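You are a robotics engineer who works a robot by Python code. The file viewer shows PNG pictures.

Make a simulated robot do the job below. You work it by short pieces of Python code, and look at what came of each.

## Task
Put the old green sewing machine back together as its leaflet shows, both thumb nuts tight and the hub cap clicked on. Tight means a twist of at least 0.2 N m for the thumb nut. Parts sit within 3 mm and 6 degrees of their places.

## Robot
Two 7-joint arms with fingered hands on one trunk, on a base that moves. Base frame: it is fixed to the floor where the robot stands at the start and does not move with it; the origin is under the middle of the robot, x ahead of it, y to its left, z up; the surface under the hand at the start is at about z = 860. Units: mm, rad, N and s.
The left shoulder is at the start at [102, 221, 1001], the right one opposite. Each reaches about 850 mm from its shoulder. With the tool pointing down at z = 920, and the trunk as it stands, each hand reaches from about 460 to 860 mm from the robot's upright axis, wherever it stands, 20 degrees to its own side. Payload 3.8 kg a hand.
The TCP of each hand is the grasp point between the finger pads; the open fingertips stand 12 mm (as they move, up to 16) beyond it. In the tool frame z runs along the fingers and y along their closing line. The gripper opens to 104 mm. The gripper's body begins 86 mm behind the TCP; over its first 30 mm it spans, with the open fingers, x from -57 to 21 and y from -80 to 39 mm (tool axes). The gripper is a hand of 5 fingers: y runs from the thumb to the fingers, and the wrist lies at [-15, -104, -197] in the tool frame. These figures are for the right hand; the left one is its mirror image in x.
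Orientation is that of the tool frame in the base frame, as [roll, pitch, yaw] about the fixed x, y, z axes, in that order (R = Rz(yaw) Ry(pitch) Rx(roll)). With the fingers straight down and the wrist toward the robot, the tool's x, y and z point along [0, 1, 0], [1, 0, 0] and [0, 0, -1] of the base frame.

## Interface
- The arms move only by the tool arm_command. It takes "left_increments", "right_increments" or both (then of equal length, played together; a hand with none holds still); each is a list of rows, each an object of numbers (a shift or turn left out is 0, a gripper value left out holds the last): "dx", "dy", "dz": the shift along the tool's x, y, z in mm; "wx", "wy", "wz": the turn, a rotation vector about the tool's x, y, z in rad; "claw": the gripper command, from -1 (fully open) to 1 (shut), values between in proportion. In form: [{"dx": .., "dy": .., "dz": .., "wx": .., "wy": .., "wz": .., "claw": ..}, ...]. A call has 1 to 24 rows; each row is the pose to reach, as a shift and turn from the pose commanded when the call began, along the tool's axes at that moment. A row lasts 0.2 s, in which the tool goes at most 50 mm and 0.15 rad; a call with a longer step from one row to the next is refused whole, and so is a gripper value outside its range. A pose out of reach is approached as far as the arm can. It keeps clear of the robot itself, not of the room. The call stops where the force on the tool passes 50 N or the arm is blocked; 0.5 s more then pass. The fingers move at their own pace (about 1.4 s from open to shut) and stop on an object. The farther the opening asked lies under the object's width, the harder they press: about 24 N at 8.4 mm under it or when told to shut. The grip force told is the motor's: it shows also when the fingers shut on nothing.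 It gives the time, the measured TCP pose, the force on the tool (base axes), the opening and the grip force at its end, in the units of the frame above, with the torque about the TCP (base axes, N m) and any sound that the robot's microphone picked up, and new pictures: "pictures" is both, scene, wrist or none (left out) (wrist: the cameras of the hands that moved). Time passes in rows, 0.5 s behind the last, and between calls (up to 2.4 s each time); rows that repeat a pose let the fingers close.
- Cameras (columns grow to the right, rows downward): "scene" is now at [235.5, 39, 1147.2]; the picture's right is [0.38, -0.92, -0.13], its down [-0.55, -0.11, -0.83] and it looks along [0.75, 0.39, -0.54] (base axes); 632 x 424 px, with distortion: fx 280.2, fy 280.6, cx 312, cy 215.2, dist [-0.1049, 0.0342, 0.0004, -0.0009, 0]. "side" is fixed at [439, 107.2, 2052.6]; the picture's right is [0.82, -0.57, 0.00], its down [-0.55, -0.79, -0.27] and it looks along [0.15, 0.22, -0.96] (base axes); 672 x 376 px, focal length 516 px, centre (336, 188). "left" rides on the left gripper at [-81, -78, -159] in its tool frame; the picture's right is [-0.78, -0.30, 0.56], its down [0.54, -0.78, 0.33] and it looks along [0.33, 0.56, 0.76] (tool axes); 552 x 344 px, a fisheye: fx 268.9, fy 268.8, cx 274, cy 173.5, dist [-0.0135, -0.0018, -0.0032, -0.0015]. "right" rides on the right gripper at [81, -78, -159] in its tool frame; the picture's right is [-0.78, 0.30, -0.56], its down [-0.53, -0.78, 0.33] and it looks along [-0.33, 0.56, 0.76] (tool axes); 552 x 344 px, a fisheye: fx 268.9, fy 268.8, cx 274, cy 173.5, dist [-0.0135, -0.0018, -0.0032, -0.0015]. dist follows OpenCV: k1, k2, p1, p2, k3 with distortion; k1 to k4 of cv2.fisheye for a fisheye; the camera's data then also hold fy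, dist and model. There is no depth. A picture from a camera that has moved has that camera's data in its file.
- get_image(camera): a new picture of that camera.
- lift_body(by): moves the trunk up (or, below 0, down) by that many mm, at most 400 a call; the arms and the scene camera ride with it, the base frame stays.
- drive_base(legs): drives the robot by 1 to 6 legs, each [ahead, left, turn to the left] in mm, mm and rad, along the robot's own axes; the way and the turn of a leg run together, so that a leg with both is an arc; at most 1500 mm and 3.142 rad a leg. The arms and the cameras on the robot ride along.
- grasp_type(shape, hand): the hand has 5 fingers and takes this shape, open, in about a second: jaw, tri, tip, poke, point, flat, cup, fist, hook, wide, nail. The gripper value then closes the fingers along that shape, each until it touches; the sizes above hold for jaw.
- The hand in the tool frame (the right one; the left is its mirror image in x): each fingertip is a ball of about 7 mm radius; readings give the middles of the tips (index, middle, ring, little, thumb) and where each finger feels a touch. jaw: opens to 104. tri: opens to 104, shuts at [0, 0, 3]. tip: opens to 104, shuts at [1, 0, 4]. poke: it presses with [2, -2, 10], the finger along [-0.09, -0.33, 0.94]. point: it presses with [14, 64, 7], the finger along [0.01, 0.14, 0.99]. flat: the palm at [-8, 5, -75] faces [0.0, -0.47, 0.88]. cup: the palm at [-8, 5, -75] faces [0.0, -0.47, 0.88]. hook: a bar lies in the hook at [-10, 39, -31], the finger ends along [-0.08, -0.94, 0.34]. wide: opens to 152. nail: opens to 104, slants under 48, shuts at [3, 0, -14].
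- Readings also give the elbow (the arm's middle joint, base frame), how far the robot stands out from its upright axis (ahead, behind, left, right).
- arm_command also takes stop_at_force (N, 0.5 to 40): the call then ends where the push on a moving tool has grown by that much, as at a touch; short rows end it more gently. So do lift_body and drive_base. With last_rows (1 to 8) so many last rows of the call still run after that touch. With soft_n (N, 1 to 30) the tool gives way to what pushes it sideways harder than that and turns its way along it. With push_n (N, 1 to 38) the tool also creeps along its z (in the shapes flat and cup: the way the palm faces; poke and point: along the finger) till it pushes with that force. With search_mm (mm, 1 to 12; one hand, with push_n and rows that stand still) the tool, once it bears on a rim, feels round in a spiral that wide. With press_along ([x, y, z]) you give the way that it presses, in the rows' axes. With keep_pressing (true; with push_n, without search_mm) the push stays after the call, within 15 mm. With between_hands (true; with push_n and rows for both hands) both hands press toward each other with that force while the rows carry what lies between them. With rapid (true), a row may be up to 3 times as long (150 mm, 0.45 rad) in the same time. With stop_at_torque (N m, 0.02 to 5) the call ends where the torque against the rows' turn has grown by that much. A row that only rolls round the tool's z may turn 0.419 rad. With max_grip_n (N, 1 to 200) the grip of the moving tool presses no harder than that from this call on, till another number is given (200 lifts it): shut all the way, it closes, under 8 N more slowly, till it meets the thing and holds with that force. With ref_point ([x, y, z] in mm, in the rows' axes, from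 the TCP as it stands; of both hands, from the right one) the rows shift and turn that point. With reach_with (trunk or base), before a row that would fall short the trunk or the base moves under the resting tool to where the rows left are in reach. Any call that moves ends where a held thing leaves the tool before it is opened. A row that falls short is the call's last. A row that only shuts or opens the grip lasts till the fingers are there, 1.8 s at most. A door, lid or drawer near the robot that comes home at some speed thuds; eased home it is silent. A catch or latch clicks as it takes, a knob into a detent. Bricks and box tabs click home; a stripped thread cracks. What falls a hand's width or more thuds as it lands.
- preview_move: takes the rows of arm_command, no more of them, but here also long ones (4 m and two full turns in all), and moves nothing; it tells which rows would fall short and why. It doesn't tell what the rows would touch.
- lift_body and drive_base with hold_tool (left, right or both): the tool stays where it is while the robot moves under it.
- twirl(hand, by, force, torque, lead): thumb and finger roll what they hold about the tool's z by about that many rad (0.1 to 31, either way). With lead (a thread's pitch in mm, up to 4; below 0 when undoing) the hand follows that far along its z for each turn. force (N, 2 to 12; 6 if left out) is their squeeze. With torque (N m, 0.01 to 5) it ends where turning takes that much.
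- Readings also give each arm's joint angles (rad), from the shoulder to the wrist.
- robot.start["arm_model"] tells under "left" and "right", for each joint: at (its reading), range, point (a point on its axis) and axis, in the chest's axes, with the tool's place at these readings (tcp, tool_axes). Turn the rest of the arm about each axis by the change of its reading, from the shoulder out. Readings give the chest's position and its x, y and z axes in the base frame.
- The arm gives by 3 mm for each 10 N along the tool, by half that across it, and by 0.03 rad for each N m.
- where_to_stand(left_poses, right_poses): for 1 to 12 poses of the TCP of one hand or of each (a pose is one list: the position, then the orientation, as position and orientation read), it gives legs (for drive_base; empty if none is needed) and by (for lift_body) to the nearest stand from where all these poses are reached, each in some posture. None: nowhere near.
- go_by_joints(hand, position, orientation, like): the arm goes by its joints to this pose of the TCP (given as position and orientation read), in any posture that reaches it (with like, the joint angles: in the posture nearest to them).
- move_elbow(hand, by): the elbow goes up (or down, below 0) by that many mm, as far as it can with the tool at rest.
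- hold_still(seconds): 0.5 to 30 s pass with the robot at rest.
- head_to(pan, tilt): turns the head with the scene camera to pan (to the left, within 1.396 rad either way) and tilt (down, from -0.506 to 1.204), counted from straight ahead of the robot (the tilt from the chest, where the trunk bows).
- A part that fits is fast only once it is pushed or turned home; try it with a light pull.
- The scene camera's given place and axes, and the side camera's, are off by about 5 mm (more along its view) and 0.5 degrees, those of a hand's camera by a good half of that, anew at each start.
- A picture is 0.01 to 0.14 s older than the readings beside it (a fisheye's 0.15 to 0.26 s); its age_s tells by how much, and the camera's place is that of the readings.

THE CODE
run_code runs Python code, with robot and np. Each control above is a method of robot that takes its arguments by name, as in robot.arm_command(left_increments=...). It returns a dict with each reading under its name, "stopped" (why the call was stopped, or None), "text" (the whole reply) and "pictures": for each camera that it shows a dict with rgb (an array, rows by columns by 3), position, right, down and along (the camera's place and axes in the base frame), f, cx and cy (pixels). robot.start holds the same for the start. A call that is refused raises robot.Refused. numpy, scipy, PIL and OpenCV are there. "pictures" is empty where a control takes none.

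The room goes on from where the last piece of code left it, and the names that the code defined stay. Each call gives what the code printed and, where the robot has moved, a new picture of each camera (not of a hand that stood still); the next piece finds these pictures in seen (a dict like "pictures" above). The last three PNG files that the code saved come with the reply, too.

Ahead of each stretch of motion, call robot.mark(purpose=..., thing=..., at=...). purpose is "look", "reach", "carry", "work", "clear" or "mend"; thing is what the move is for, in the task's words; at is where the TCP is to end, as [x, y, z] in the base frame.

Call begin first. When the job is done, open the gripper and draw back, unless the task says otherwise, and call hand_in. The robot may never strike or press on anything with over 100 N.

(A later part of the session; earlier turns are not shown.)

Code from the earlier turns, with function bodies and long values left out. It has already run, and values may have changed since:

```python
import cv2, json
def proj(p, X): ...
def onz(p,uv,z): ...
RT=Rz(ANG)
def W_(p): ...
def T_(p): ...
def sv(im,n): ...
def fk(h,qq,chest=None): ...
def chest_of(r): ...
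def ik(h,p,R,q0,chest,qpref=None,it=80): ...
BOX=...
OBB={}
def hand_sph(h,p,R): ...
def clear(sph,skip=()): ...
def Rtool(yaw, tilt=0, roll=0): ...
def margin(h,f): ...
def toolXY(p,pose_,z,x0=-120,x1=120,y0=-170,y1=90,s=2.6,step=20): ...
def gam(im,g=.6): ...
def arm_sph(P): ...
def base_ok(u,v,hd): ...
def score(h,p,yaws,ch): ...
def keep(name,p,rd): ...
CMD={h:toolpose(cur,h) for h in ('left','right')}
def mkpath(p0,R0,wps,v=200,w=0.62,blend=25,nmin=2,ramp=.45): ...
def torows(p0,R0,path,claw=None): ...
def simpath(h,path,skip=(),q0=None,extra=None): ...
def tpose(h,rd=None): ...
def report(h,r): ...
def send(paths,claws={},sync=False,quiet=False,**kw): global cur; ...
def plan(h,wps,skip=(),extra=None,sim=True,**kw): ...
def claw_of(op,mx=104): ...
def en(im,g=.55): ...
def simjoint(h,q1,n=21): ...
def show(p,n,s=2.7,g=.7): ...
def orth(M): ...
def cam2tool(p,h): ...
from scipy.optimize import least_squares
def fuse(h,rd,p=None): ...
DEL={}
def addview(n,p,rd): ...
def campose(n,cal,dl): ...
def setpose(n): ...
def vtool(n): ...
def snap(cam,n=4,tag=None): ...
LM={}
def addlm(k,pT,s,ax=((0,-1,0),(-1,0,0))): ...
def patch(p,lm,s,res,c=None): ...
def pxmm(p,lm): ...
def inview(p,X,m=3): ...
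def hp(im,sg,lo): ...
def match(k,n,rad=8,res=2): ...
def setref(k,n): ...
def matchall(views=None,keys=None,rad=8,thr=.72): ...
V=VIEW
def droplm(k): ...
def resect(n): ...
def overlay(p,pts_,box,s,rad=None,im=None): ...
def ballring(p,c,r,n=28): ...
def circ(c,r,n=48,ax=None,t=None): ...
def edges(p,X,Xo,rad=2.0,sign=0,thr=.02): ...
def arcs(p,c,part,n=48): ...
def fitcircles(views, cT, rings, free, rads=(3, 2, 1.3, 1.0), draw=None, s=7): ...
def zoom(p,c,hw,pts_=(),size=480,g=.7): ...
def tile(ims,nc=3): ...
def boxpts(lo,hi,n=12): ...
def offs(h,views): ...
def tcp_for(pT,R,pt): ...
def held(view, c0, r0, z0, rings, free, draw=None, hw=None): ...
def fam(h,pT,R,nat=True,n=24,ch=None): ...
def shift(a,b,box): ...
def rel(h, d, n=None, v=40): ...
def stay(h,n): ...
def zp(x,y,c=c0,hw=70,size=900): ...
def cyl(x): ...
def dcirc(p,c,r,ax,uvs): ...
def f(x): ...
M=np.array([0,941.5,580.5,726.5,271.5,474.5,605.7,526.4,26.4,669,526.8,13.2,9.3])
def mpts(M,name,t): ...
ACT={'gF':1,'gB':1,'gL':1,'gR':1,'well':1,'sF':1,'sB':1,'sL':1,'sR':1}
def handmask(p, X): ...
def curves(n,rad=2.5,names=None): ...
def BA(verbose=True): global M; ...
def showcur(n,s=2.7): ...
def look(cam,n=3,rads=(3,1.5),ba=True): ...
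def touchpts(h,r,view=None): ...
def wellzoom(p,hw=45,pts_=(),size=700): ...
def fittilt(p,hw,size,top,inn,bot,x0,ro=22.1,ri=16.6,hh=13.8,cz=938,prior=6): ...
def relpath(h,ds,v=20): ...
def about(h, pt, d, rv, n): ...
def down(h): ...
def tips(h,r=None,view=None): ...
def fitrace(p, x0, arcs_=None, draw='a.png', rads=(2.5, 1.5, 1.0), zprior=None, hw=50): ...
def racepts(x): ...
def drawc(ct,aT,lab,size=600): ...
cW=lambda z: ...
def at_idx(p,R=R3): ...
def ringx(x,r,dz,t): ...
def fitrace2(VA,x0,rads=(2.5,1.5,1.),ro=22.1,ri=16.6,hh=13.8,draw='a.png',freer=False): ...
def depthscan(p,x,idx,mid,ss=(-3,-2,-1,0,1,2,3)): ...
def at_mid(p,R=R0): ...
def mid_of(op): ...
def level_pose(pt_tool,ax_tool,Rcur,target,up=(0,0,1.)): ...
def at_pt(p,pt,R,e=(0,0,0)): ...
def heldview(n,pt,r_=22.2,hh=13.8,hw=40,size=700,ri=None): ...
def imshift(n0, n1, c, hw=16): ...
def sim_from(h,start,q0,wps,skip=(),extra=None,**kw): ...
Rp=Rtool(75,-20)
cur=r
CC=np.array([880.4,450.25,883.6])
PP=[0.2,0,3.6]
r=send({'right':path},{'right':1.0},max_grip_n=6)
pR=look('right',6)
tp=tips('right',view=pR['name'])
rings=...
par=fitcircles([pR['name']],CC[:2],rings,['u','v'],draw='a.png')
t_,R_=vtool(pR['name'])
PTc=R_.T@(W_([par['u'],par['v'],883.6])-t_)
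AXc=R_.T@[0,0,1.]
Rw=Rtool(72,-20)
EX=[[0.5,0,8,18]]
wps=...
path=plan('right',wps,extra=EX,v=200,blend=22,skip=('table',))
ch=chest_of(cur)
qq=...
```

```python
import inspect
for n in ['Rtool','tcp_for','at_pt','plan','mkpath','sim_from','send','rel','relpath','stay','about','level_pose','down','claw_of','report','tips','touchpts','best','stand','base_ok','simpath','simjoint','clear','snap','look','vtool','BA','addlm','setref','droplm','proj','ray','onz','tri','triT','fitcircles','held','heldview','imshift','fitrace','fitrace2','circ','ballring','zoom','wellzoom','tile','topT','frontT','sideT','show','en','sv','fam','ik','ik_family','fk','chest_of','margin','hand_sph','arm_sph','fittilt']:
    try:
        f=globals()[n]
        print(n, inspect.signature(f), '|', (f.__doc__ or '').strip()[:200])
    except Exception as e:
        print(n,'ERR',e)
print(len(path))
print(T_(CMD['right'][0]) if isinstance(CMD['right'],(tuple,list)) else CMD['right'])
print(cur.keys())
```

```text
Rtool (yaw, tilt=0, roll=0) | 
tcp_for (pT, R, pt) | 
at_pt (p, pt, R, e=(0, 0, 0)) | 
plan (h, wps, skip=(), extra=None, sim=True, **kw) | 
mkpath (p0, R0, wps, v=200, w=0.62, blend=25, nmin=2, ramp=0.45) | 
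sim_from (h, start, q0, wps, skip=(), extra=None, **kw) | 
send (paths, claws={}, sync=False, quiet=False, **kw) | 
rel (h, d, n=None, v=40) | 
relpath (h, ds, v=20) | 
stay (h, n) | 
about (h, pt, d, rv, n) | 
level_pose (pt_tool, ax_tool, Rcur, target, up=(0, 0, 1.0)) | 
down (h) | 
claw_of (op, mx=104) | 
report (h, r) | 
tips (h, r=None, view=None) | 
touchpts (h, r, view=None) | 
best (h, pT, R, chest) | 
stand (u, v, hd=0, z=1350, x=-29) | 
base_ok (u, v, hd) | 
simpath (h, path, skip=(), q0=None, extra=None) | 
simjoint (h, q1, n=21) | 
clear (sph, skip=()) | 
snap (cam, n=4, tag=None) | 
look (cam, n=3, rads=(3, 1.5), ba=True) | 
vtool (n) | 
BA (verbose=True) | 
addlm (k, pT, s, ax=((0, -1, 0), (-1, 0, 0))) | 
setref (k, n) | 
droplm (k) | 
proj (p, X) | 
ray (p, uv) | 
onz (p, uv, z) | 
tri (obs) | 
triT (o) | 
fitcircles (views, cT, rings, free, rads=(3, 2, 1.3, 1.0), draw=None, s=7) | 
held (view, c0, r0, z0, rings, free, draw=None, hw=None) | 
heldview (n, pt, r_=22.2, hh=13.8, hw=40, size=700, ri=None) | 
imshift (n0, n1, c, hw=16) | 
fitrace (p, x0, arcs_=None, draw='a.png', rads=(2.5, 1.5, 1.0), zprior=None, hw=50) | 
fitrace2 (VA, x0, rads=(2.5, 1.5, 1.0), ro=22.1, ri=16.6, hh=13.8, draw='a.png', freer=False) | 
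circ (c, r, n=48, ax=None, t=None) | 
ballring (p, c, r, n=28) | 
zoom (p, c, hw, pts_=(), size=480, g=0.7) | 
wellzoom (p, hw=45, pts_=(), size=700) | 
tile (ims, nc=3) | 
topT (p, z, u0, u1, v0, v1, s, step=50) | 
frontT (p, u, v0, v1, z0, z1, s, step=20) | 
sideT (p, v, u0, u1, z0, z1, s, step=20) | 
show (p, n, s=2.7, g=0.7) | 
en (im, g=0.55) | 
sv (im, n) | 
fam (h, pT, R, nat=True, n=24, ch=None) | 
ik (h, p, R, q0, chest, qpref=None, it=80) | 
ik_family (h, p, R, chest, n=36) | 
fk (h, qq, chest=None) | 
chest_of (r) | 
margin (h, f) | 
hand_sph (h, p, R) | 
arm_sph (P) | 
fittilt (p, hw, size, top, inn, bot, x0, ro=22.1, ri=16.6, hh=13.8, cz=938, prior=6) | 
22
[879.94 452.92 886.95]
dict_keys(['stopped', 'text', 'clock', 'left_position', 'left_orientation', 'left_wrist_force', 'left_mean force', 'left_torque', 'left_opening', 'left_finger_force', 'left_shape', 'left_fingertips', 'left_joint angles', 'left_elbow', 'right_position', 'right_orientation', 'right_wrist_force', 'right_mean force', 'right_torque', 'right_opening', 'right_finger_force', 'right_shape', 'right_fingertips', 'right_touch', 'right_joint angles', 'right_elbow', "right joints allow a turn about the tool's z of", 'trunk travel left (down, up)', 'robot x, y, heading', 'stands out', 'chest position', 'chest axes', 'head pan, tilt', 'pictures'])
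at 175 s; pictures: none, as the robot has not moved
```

```python
import dis
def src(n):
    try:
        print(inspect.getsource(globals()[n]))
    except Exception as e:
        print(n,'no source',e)
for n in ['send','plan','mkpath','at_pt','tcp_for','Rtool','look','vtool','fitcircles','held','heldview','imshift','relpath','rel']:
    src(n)
print(M)
print(ACT)
print(list(LM.keys()))
print(BOX); print(OBB)
print(PTc,AXc)
```

```text
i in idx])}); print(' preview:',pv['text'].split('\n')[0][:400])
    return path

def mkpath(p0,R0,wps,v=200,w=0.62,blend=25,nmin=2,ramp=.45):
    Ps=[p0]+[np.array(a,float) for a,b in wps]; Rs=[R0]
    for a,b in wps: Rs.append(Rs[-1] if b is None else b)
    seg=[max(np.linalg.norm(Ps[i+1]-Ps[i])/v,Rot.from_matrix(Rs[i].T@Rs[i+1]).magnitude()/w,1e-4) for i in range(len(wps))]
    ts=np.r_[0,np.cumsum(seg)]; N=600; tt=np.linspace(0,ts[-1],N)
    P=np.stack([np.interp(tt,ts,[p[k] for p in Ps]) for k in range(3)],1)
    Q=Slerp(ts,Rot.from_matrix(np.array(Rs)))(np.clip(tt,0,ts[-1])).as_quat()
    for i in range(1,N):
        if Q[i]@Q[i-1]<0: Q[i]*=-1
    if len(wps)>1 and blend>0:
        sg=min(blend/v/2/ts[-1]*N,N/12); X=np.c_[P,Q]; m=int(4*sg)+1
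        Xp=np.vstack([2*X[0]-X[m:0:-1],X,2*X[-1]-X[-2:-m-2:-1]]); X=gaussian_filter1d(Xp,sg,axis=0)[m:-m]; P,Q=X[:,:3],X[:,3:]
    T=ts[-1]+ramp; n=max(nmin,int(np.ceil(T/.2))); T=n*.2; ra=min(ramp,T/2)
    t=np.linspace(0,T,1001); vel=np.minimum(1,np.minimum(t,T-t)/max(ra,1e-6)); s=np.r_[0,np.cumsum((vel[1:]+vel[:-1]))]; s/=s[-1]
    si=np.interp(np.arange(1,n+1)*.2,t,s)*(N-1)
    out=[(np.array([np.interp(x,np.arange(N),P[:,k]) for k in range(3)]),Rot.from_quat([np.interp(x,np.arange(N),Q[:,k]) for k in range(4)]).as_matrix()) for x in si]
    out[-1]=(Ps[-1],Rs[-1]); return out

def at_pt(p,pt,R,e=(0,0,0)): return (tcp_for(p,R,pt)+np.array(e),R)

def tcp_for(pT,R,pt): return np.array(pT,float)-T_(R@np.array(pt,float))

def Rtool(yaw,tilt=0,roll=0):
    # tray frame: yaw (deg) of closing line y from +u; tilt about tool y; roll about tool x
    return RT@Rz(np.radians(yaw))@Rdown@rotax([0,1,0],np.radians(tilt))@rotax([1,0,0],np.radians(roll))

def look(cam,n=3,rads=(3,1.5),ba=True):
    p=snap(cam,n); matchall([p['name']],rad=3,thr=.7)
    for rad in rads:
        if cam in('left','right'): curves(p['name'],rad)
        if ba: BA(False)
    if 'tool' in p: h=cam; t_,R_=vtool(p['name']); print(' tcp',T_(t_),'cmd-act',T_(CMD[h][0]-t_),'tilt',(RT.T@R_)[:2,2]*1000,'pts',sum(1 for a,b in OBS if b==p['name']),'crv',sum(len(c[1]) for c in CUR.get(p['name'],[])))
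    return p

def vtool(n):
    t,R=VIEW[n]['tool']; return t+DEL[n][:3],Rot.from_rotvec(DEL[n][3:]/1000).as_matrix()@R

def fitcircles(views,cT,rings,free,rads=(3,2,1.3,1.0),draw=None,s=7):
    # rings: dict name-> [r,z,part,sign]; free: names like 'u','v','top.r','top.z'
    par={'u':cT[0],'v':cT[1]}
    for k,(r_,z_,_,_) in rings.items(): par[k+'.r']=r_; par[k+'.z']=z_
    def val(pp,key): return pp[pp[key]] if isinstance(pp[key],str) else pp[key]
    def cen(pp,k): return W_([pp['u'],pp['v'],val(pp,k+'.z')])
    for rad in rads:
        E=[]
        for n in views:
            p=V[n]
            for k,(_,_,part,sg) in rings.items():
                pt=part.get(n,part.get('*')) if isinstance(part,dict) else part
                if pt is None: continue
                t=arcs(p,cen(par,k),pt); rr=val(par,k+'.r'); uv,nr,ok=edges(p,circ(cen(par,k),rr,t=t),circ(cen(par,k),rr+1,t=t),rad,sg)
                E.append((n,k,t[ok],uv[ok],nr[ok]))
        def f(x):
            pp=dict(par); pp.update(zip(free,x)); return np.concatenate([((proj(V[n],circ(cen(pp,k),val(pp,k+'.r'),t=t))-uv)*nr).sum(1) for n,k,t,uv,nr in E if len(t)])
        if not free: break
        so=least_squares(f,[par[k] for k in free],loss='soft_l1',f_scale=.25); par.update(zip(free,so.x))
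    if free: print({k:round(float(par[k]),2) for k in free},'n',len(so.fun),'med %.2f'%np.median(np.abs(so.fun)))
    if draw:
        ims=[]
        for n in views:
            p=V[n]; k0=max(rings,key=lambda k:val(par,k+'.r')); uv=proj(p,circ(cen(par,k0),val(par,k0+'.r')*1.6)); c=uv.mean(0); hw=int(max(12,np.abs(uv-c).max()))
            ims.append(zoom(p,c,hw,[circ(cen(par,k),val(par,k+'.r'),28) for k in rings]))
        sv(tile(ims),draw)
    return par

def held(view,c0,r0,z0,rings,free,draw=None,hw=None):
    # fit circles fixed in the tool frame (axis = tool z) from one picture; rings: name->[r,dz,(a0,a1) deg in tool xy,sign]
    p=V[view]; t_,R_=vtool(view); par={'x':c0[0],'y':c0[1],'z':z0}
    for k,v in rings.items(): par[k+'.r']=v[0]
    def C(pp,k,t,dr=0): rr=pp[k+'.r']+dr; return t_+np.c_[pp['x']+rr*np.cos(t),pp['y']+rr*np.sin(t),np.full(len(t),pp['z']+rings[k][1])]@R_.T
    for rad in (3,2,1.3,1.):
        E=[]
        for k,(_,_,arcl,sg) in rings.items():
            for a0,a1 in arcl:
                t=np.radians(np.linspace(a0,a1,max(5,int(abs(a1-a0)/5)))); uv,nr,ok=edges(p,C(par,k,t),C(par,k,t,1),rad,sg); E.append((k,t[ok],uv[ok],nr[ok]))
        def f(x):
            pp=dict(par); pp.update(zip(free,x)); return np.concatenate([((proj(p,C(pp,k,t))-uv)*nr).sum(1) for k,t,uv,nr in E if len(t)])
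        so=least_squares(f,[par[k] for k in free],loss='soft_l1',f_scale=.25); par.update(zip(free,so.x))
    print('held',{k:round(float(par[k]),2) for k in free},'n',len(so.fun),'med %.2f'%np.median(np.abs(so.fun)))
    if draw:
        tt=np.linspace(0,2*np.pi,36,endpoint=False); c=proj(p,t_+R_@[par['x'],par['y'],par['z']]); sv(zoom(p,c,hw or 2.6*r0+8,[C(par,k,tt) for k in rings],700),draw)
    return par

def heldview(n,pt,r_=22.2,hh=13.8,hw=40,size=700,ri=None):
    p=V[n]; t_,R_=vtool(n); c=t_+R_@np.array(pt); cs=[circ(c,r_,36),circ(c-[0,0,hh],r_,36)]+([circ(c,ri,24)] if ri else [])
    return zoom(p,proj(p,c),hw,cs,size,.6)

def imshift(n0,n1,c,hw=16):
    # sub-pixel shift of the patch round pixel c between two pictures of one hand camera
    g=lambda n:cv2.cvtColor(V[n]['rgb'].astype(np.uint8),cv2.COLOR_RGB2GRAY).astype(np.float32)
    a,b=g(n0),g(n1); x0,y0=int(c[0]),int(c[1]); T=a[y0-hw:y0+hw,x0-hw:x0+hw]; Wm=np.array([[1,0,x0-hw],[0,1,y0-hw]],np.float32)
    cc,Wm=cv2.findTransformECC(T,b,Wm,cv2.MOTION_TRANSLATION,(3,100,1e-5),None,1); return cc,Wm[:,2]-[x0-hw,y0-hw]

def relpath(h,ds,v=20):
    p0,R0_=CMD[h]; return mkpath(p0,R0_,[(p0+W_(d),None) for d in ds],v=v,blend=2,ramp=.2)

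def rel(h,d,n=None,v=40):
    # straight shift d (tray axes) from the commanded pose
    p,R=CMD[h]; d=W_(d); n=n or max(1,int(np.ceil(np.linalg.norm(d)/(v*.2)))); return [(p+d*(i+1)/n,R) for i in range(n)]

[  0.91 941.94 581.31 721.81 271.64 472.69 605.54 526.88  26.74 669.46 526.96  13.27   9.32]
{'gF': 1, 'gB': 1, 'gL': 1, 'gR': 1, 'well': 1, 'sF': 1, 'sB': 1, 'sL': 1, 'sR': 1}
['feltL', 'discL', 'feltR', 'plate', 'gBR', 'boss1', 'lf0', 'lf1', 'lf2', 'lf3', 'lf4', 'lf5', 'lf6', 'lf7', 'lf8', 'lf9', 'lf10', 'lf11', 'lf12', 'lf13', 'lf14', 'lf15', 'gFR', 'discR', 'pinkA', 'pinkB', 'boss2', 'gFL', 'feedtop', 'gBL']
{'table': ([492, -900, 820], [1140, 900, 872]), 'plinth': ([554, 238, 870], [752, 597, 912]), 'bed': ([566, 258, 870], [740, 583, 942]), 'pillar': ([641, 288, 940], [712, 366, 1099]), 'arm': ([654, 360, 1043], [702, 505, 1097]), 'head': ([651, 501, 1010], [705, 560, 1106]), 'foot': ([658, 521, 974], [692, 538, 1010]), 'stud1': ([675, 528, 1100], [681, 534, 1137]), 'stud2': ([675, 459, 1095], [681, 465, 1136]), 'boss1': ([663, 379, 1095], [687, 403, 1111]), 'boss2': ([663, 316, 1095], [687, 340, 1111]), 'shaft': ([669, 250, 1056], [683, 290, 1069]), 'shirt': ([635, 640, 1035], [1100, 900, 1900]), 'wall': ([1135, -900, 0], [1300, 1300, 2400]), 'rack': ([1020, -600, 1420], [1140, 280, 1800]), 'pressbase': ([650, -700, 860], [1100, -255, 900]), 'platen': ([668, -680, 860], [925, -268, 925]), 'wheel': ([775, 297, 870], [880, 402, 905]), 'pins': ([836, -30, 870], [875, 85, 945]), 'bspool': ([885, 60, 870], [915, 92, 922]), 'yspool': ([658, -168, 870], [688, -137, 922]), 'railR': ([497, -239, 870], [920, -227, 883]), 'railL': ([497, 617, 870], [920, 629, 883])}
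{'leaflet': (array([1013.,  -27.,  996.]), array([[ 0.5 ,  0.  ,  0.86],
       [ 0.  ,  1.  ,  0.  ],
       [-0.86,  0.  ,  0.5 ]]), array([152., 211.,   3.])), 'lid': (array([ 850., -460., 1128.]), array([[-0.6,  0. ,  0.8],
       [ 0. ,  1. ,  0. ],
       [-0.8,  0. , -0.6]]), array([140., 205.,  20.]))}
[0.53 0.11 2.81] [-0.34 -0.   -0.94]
at 175 s; pictures: none, as the robot has not moved
```

```python
pe,Re=path[-1]; print('end tcp',T_(pe),'case top',T_(pe+Re@PTc),'axis',T_(Re@AXc))
robot.mark(purpose='carry',thing='bobbin case',at=[float(x) for x in pe])
r=send({'right':path+[path[-1]]*2},stop_at_force=None) if False else send({'right':path+[path[-1]]*2})
p=look('right')
sv(tile([heldview('R107',PTc,16.15,11,45,700,10.8),heldview(p['name'],PTc,16.15,11,45,700,10.8)],2),'a.png')
```

```text
end tcp [605.33 527.04 960.83] case top [605.8 527.  958. ] axis [-0.01 -0.    1.  ]
right t=179.7 T [607.59 527.76 961.3 ] yaw 71.6 z [ 0.32 -0.11 -0.94] F [ 0.32 -0.38  0.3 ] Tq [ 0.05 -0.02  0.  ] open 29.3 grip 6.3 stop: None | cmd-meas [-2.26 -0.72 -0.47] 0.55
    {'left_mean force': [-0.32, -0.02, 0.61], 'right_mean force': [0.07, 0.1, -0.35], 'right_touch': [[1.0, 15.9, 4.3], None, None, None, [-1.4, -16.1, 2.6]], "right joints allow a turn about the tool's z of": [1.222, -3.665]}
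view R108
 tcp [606.4  527.23 961.16] cmd-act [-1.08 -0.2  -0.34] tilt [ 323.54 -114.11] pts 3 crv 39
at 180 s; pictures: scene, right, side, a.png
```

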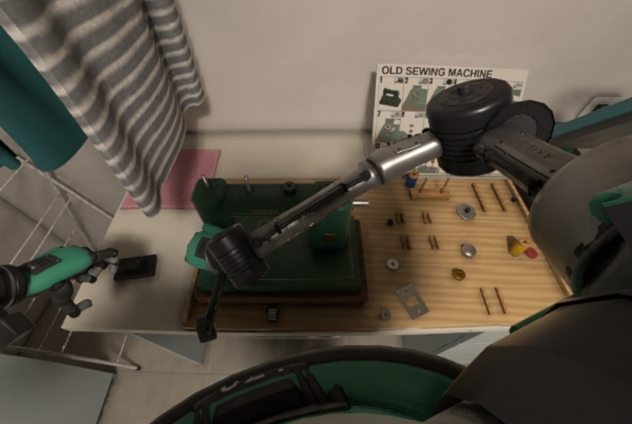

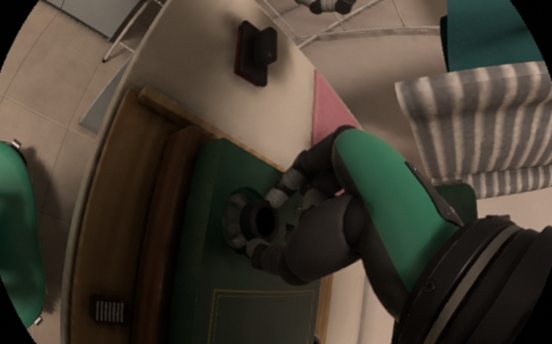

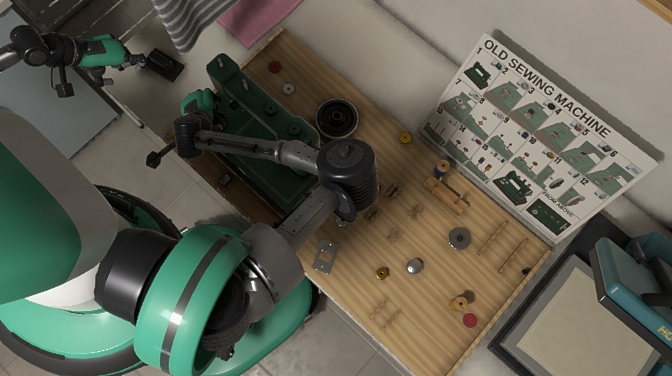

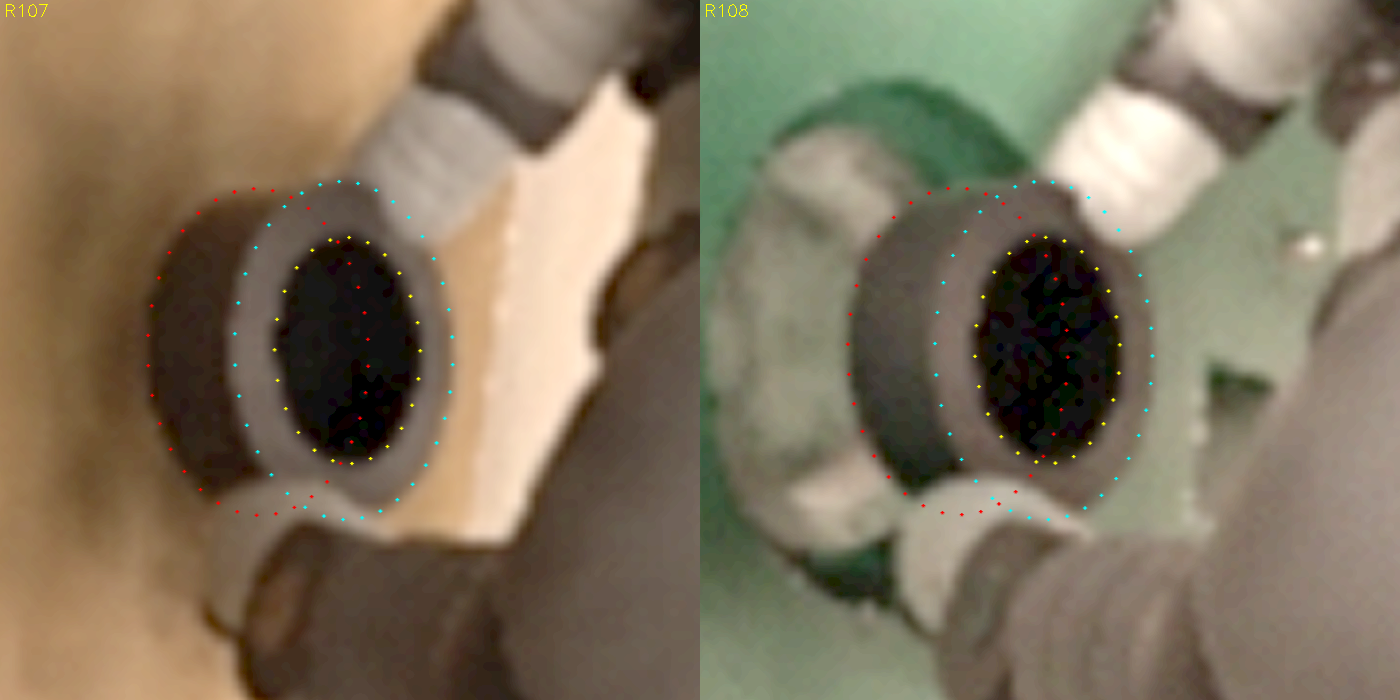

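```python
pr=V['R108']; pl=look('left')
print(imshift('R107','R108',proj(V['R107'],vtool('R107')[0]+vtool('R107')[1]@PTc),10))
t_,R_=vtool('R108'); c=t_+R_@PTc; print('case top',T_(c),'axis',T_(R_@AXc))
RC=np.array([605.6,527.0,931.8])
def ov(p,hw,size=800):
    t_,R_=vtool(lastR); c=t_+R_@PTc
    return zoom(p,proj(p,W_(RC+[0,0,12])),hw,[circ(W_([M[6],M[7],M[1]]),M[8],48),circ(W_(RC),17.6,36),circ(W_(RC),22.1,36),circ(c,16.15,36),circ(c-[0,0,11],16.15,36)],size,.55)
lastR='R108'
sv(tile([ov(pr,50),ov(pl,40)],2),'a.png')
sv(tile([zoom(pr,proj(pr,W_(RC+[0,0,12])),50,[],800,.55),zoom(pl,proj(pl,W_(RC+[0,0,12])),40,[],800,.55)],2),'b.png')
print(tips('right',view='R108'))
```

```text
view L109
 tcp [539.01 736.51 988.77] cmd-act [ 0.99 -1.51  1.23] tilt [ 8.3  -0.94] pts 2 crv 24
(0.9713542646183537, array([0.23, 0.29]))
case top [606.86 527.18 958.33] axis [-0.    0.01  1.  ]
[[ 613.39  546.17  957.11]
 [ 594.55  527.8  1018.97]
 [ 605.64  523.57 1031.39]
 [ 614.89  519.62 1040.38]
 [ 600.03  505.42  958.74]]
at 180 s; pictures: a.png, b.png
```

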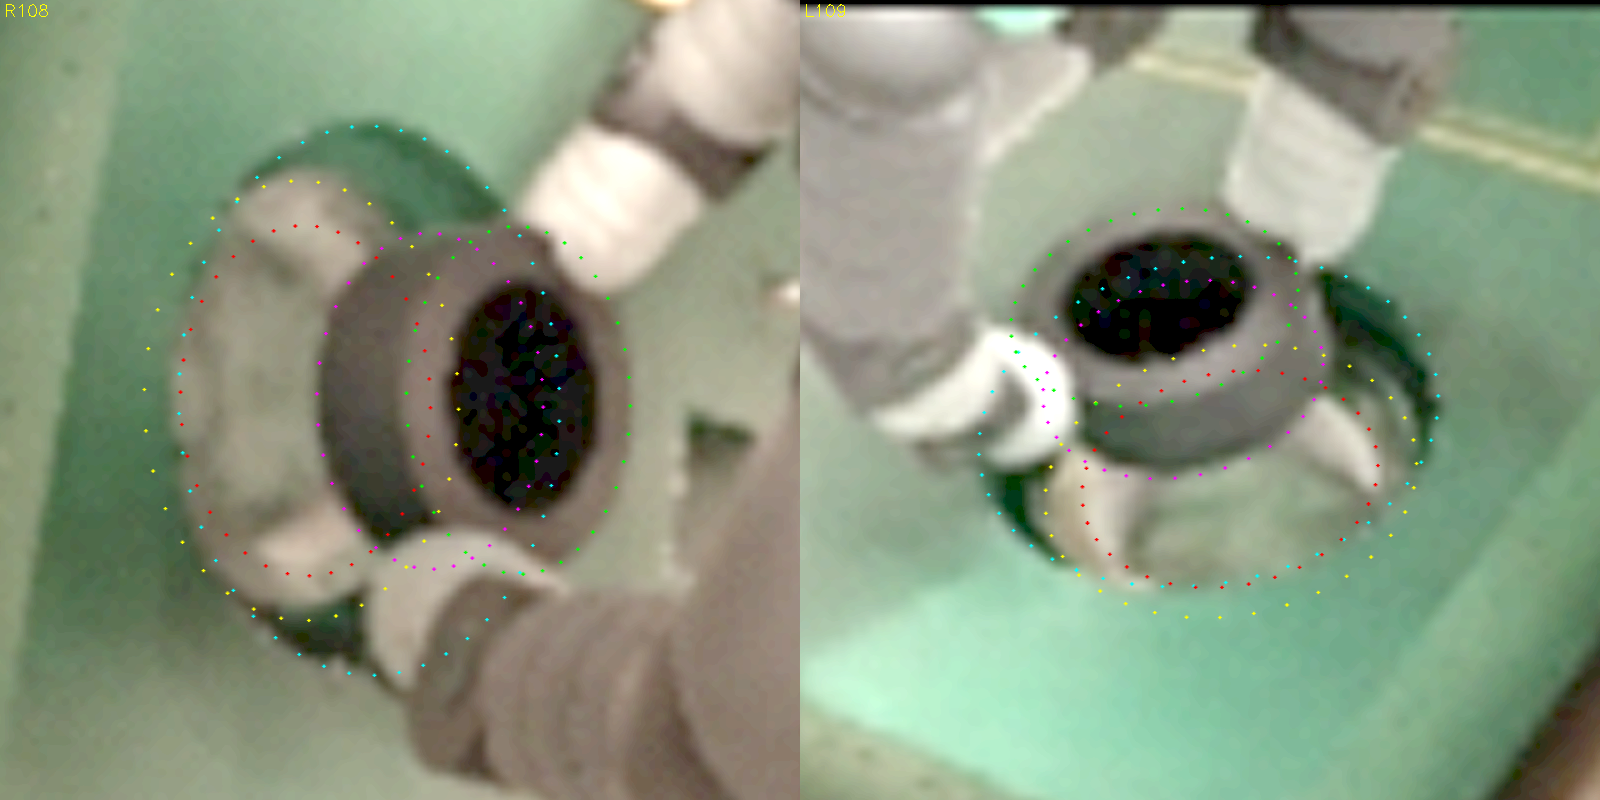

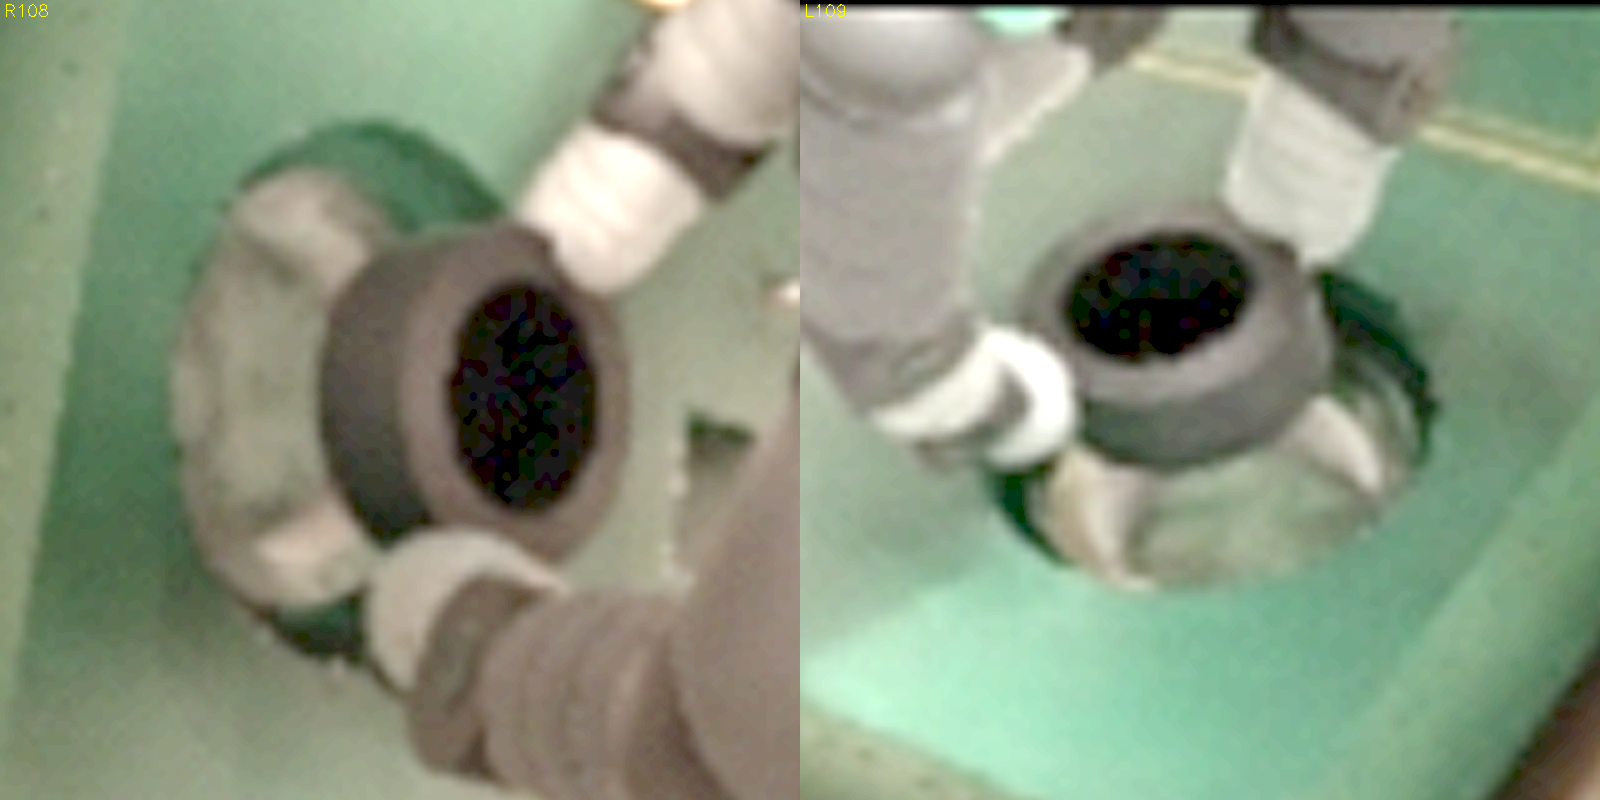

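```python
def rect(p,cT,hw,size=700,g=.55,rings=(),cross=True):
    # top view of plane z=cT[2]; up = +u, left = +v
    s=np.linspace(hw,-hw,size); U,Vv=np.meshgrid(cT[0]+s,cT[1]+s,indexing='ij')
    X=np.c_[U.ravel(),Vv.ravel(),np.full(U.size,cT[2])]@RT.T
    uv=proj(p,X).reshape(size,size,2).astype(np.float32)
    im=cv2.remap(p['rgb'].astype(np.float32),uv[...,0],uv[...,1],cv2.INTER_CUBIC).clip(0,255)
    im=(255*(im/max(np.percentile(im,99.5),1)).clip(0,1)**g).astype(np.uint8).copy()
    k=(size-1)/2/hw; cols=[(0,255,255),(255,0,0),(255,255,0),(0,255,0),(255,0,255)]
    for i,rg in enumerate(rings):
        r_,du,dv=(rg,0,0) if np.isscalar(rg) else rg
        for t in np.linspace(0,2*np.pi,48,endpoint=False):
            cv2.circle(im,(int(round((size-1)/2-k*(dv+r_*np.sin(t)))),int(round((size-1)/2-k*(du+r_*np.cos(t))))),1,cols[i%5],-1)
    if cross: cv2.drawMarker(im,(size//2,size//2),(255,255,255),cv2.MARKER_CROSS,14,1)
    cv2.putText(im,p.get('name',''),(5,18),0,.6,(255,255,0),1)
    return im
print(np.allclose(W_([1,2,3]),RT@[1,2,3]))
sv(tile([rect(V[n],RC,30,640,rings=(22.1,17.6,16.6)) for n in ['R108','L109','L102','L101']],2),'a.png')
sv(tile([rect(V[n],[M[6],M[7],M[1]],32,640,rings=(M[8],)) for n in ['R108','L109','L102','L101']],2),'b.png')
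```

```text
True
at 180 s; pictures: a.png, b.png
```

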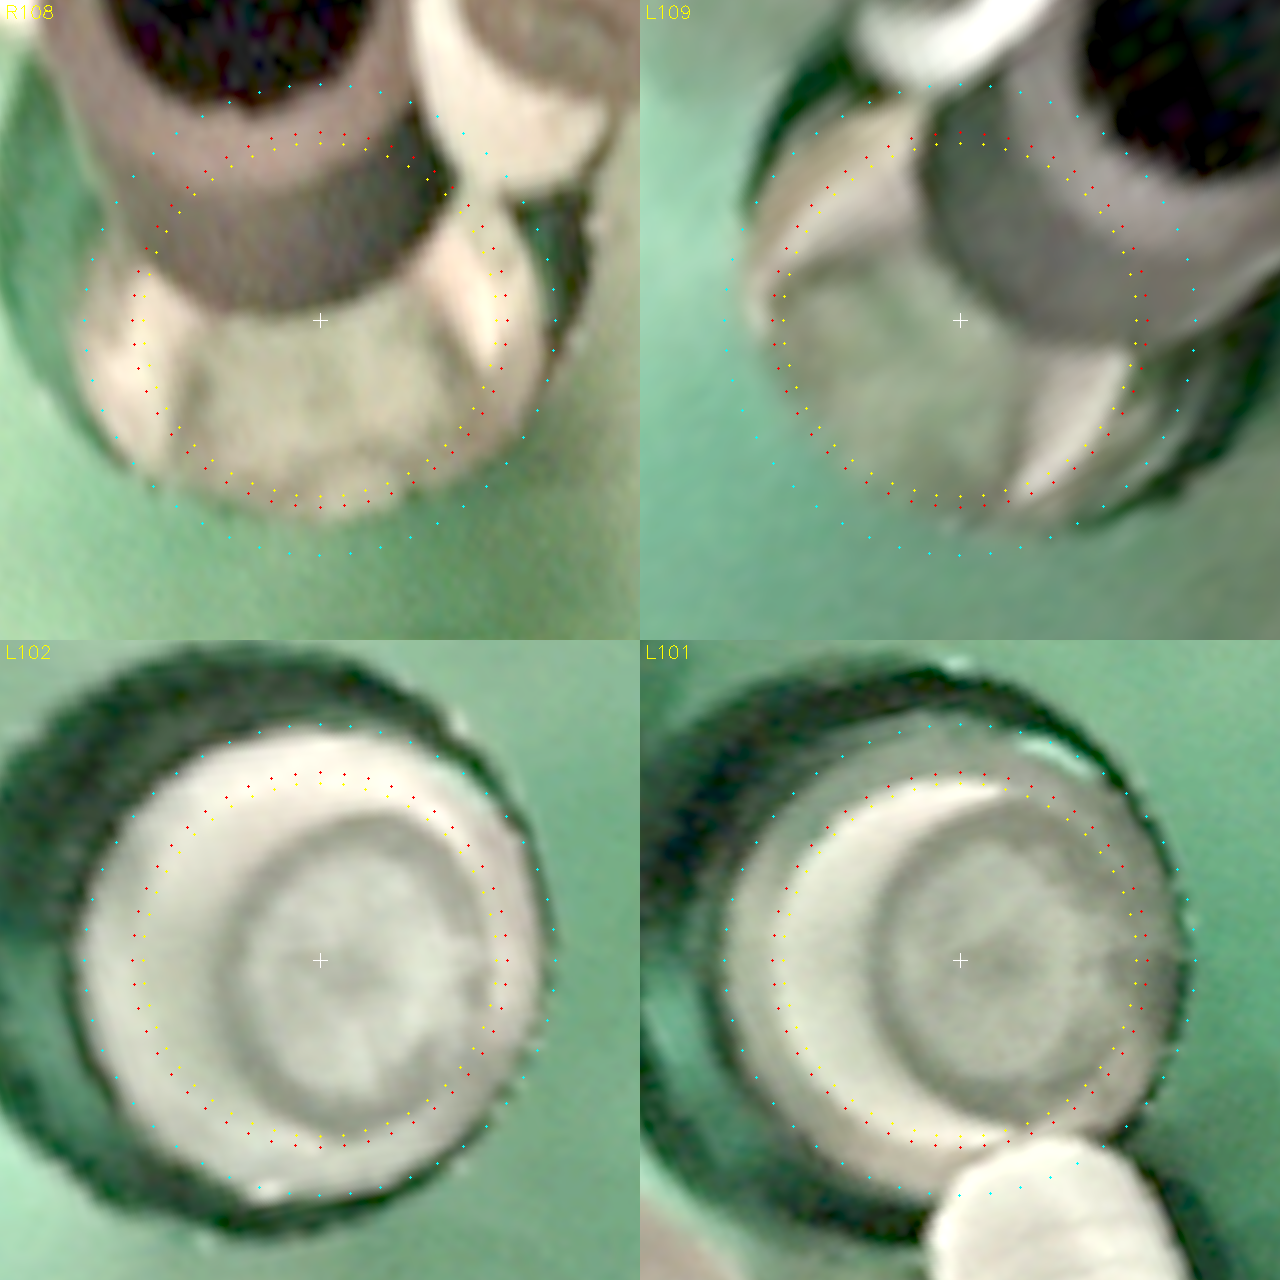

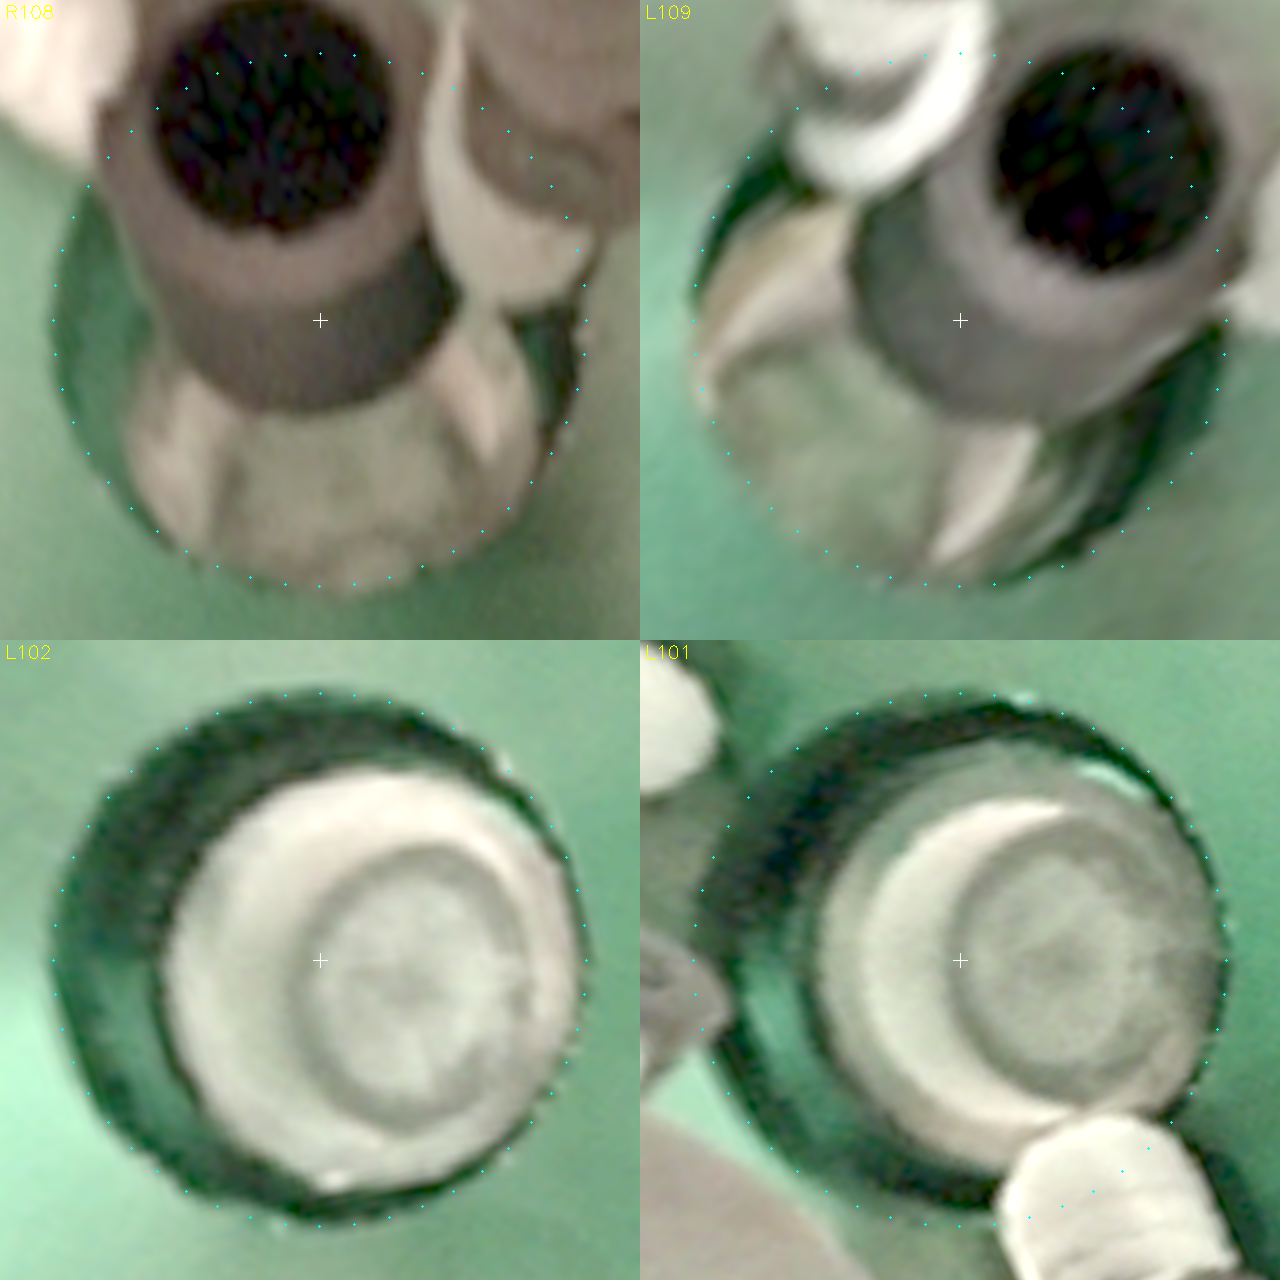

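```python
def fitring(VA,x0,free=(0,1,2,3),rads=(2.5,1.5,1.),prior=None,quiet=False):
    # one horizontal ring x=(u,v,z,r); VA: view -> [(a0,a1,sign)] tray angles (0=+u, 90=+v); sign +1: brighter outside
    x=np.array(x0,float); free=list(free)
    for rad in rads:
        E=[]
        for n,al in VA.items():
            for a0,a1,sg in al:
                t=np.radians(np.arange(a0,a1,4.)); uv,nr,ok=edges(V[n],circ(W_(x[:3]),x[3],t=t),circ(W_(x[:3]),x[3]+1,t=t),rad,sg); 
                if ok.sum()>0: E.append((n,t[ok],uv[ok],nr[ok]))
        def f(y,sep=False):
            xx=x.copy(); xx[free]=y
            rs=[((proj(V[n],circ(W_(xx[:3]),xx[3],t=t))-uv)*nr).sum(1) for n,t,uv,nr in E]
            if sep: return rs
            return np.concatenate(rs+[[(xx[i]-x0[i])/s*.3 for i,s in (prior or {}).items()]])
        so=least_squares(f,x[free],loss='soft_l1',f_scale=.25); x[free]=so.x
    if not quiet: print(x.round(2),'n',len(so.fun),'med %.2f'%np.median(np.abs(so.fun)),[(e[0],round(float(np.median(r_)),2)) for e,r_ in zip(E,f(so.x,True))])
    return x
print(T_(circ(W_([0,0,0]),1,t=np.radians([0,90]))))
x0=[605.2,527.5,931.8,22.1]
fitring({'R108':[(75,115,-1),(255,300,-1)]},x0,(1,3))
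fitring({'L102':[(-30,215,-1)]},x0,(0,1,3))
fitring({'L101':[(20,160,-1)]},x0,(0,1))
fitring({'L109':[(20,70,-1)]},x0,(0,))
xr=fitring({'R108':[(75,115,-1),(255,300,-1)],'L102':[(-30,215,-1)],'L101':[(20,160,-1)],'L109':[(20,70,-1)]},x0,(0,1,2,3))
print('case')
xc=fitring({'R108':[(0,360,1)],'L109':[(0,360,1)]},[606.86,527.18,958.33,10.8])
print('well')
x0=[M[6],M[7],M[1],M[8]]
fitring({'R108':[(60,125,1),(250,290,1)]},x0,(1,3))
fitring({'L102':[(0,360,1)]},x0,(0,1,3))
fitring({'L109':[(30,60,1),(215,270,1)]},x0,(0,3))
for n in ['R108','L109','L102']: print(n,T_(V[n]['position']))
```

```text
[[ 1. -0.  0.]
 [ 0.  1.  0.]]
[605.2  528.2  931.8   22.01] n 18 med 0.30 [('R108', -0.02), ('R108', -0.05)]
[605.15 527.69 931.8   21.97] n 58 med 0.12 [('L102', 0.0)]
[605.26 526.87 931.8   22.1 ] n 35 med 0.24 [('L101', 0.0)]
[604.65 527.5  931.8   22.1 ] n 9 med 0.16 [('L109', 0.05)]
[605.31 528.23 930.52  22.06] n 123 med 0.21 [('R108', 0.03), ('R108', -0.03), ('L102', -0.15), ('L101', 0.19), ('L109', 0.12)]
case
[605.77 527.04 959.48  10.83] n 180 med 0.17 [('R108', 0.01), ('L109', 0.01)]
well
[605.61 527.25 941.99  26.76] n 23 med 0.20 [('R108', 0.07), ('R108', -0.06)]
[605.71 526.91 941.99  26.73] n 83 med 0.22 [('L102', -0.02)]
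[606.47 526.98 941.99  26.81] n 20 med 0.23 [('L109', 0.28), ('L109', -0.12)]
R108 [ 456.9   493.77 1085.29]
L109 [ 437.26  685.54 1149.22]
L102 [ 575.59  404.63 1135.12]
at 180 s; pictures: none, as the robot has not moved
```

```python
pl=snap('left',10); DEL[pl['name']]=DEL['L109'].copy()
for k in ('position','right','down','along'): pl[k]=V['L109'][k]
print(imshift('L109',pl['name'],proj(V['L109'],W_(RC)),20))
def lat(n,c):
    d=np.array(c[:2])-T_(V[n]['position'])[:2]; d/=np.linalg.norm(d); return np.array([-d[1],d[0]])
def latfit(n,x0,al,rads=(2,1.3,1.)):
    x=np.array(x0,float); l=lat(n,x); out=[]
    for a0,a1,sg in al:
        r_=x[3]
        for rad in rads:
            t=np.radians(np.arange(a0,a1,3.)); c=W_(x[:3]); uv,nr,ok=edges(V[n],circ(c,r_,t=t),circ(c,r_+1,t=t),rad,sg)
            P=np.array([T_(onz(V[n],q_,x[2])) for q_ in uv[ok]]); rr=np.linalg.norm(P[:,:2]-x[:2],axis=1); r_=np.median(rr)
        out.append((round(r_,2),round(rr.std(),2),int(ok.sum())))
    print(n,'lat dir',l,out)
RC=np.array([605.2,528.1,931.2])
for n in ('L109',pl['name']):
    latfit(n,[*RC,17.4],[(30,65,-1),(210,245,-1)])
    latfit(n,[*RC,22.1],[(25,55,-1),(215,245,-1)])
latfit('R108',[*RC,22.1],[(85,120,-1),(265,300,-1)])
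latfit('R108',[*RC,17.4],[(85,120,-1),(265,300,-1)])
sv(tile([rect(V[n],RC,30,800,rings=(22.1,17.4)) for n in ['R108',pl['name']]],2),'a.png')
```

```text
view L110
(0.9986557651597219, array([0.01, 0.01]))
L109 lat dir [0.68 0.73] [(np.float64(17.45), np.float64(0.24), 12), (np.float64(17.82), np.float64(0.15), 12)]
L109 lat dir [0.68 0.73] [(np.float64(23.79), np.float64(0.59), 6), (np.float64(23.71), np.float64(0.61), 8)]
L110 lat dir [0.68 0.73] [(np.float64(17.4), np.float64(0.17), 12), (np.float64(17.84), np.float64(0.18), 12)]
L110 lat dir [0.68 0.73] [(np.float64(23.91), np.float64(0.39), 6), (np.float64(23.64), np.float64(0.61), 8)]
R108 lat dir [-0.23  0.97] [(np.float64(22.02), np.float64(0.38), 11), (np.float64(21.87), np.float64(0.17), 12)]
R108 lat dir [-0.23  0.97] [(np.float64(17.93), np.float64(0.28), 6), (np.float64(17.55), np.float64(0.22), 12)]
at 180 s; pictures: a.png
```

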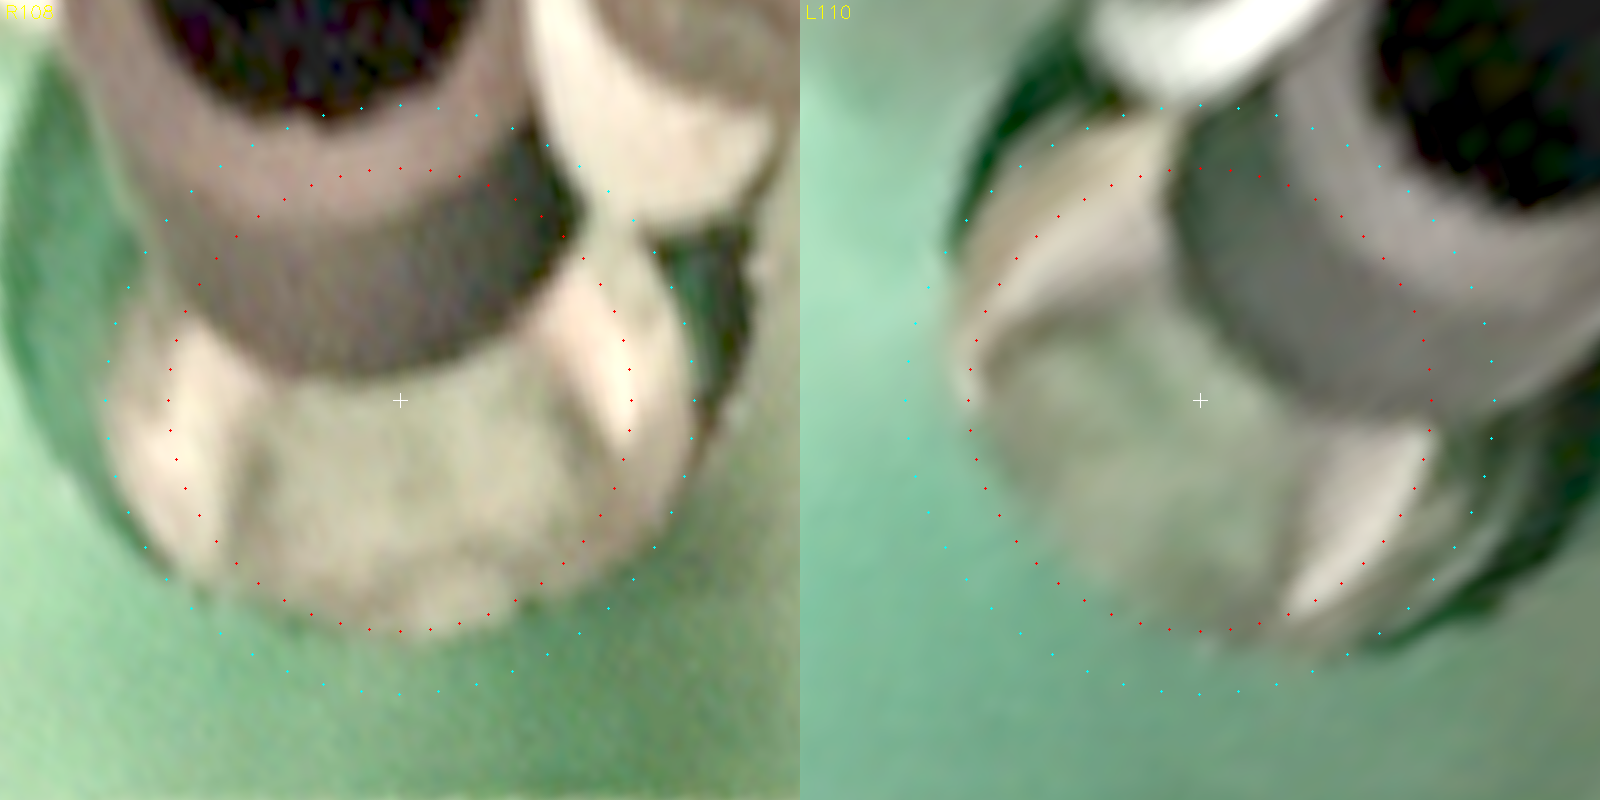

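```python
def latsolve(obs,c):
    A=np.array([lat(n,c) for n,_ in obs]); b=np.array([lat(n,c)@np.array(x[:2]) for n,x in obs]); return np.linalg.lstsq(A,b,rcond=None)[0]
xa=fitring({'R108':[(0,360,1)]},xc,(0,1,3)); xb=fitring({'L109':[(0,360,1)]},xc,(0,1,3))
cc=latsolve([('R108',xa),('L109',xb)],xc); print('case lateral',cc)
RC=np.array([604.9,528.1,931.2]); d=RC[:2]-cc; print('corr',d)
robot.mark(purpose='carry',thing='bobbin case',at=[float(x) for x in CMD['right'][0]+W_([d[0],d[1],-7.4])])
pa=relpath('right',[[d[0],d[1],-7.4]],v=14)
r=send({'right':pa+[pa[-1]]*2},{'right':1},max_grip_n=3)
pr=look('right'); pl=snap('left',6)
def samepose(p,n0):
    DEL[p['name']]=DEL[n0].copy()
    for k in ('position','right','down','along'): p[k]=V[n0][k]
samepose(pl,'L109')
print(imshift('L109',pl['name'],proj(V['L109'],W_([585,560,942])),14))
print(imshift('R108',pr['name'],proj(V['R108'],vtool('R108')[0]+vtool('R108')[1]@PTc),10))
x0=[RC[0],RC[1],952,10.8]
xc=fitring({pr['name']:[(0,360,1)],pl['name']:[(0,360,1)]},x0)
xa=fitring({pr['name']:[(0,360,1)]},xc,(0,1,3)); xb=fitring({pl['name']:[(0,360,1)]},xc,(0,1,3))
print('case lateral',latsolve([(pr['name'],xa),(pl['name'],xb)],xc))
print(tips('right',view=pr['name'])[[0,4]])
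sv(tile([rect(V[n],RC,30,800,rings=(22.1,17.4)) for n in [pr['name'],pl['name']]],2),'a.png')
```

```text
[605.55 527.06 959.48  10.86] n 90 med 0.14 [('R108', -0.03)]
[606.11 526.87 959.48  10.79] n 90 med 0.08 [('L109', 0.0)]
case lateral [605.84 527.13]
corr [-0.94  0.97]
right t=181.2 T [605.83 528.16 953.4 ] yaw 71.6 z [ 0.32 -0.11 -0.94] F [0.5 0.4 0. ] Tq [-0.02  0.    0.  ] open 26.9 grip 2.7 stop: None | cmd-meas [-1.44 -0.15  0.03] 0.55
    {'left_mean force': [0.23, 0.03, 0.06], 'right_mean force': [-0.11, 0.12, -0.13], 'right_touch': [[0.8, 16.9, 4.4], None, None, None, [-0.2, -16.6, 3.6]], "right joints allow a turn about the tool's z of": [1.745, -3.665]}
view R111
 tcp [606.18 528.36 953.75] cmd-act [-1.8  -0.35 -0.33] tilt [ 322.81 -113.38] pts 3 crv 35
view L112
(0.9025919674166073, array([0.23, 0.55]))
(0.9744878236433797, array([-0.38,  0.22]))
[606.24 527.79 951.36  10.88] n 180 med 0.21 [('R111', -0.07), ('L112', 0.11)]
[605.98 527.83 951.36  10.91] n 90 med 0.12 [('R111', -0.01)]
[606.7  527.54 951.36  10.82] n 90 med 0.08 [('L112', 0.01)]
case lateral [606.32 527.9 ]
[[612.41 548.18 950.1 ]
 [600.52 505.99 951.42]]
at 181 s; pictures: scene, right, side, a.png
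```

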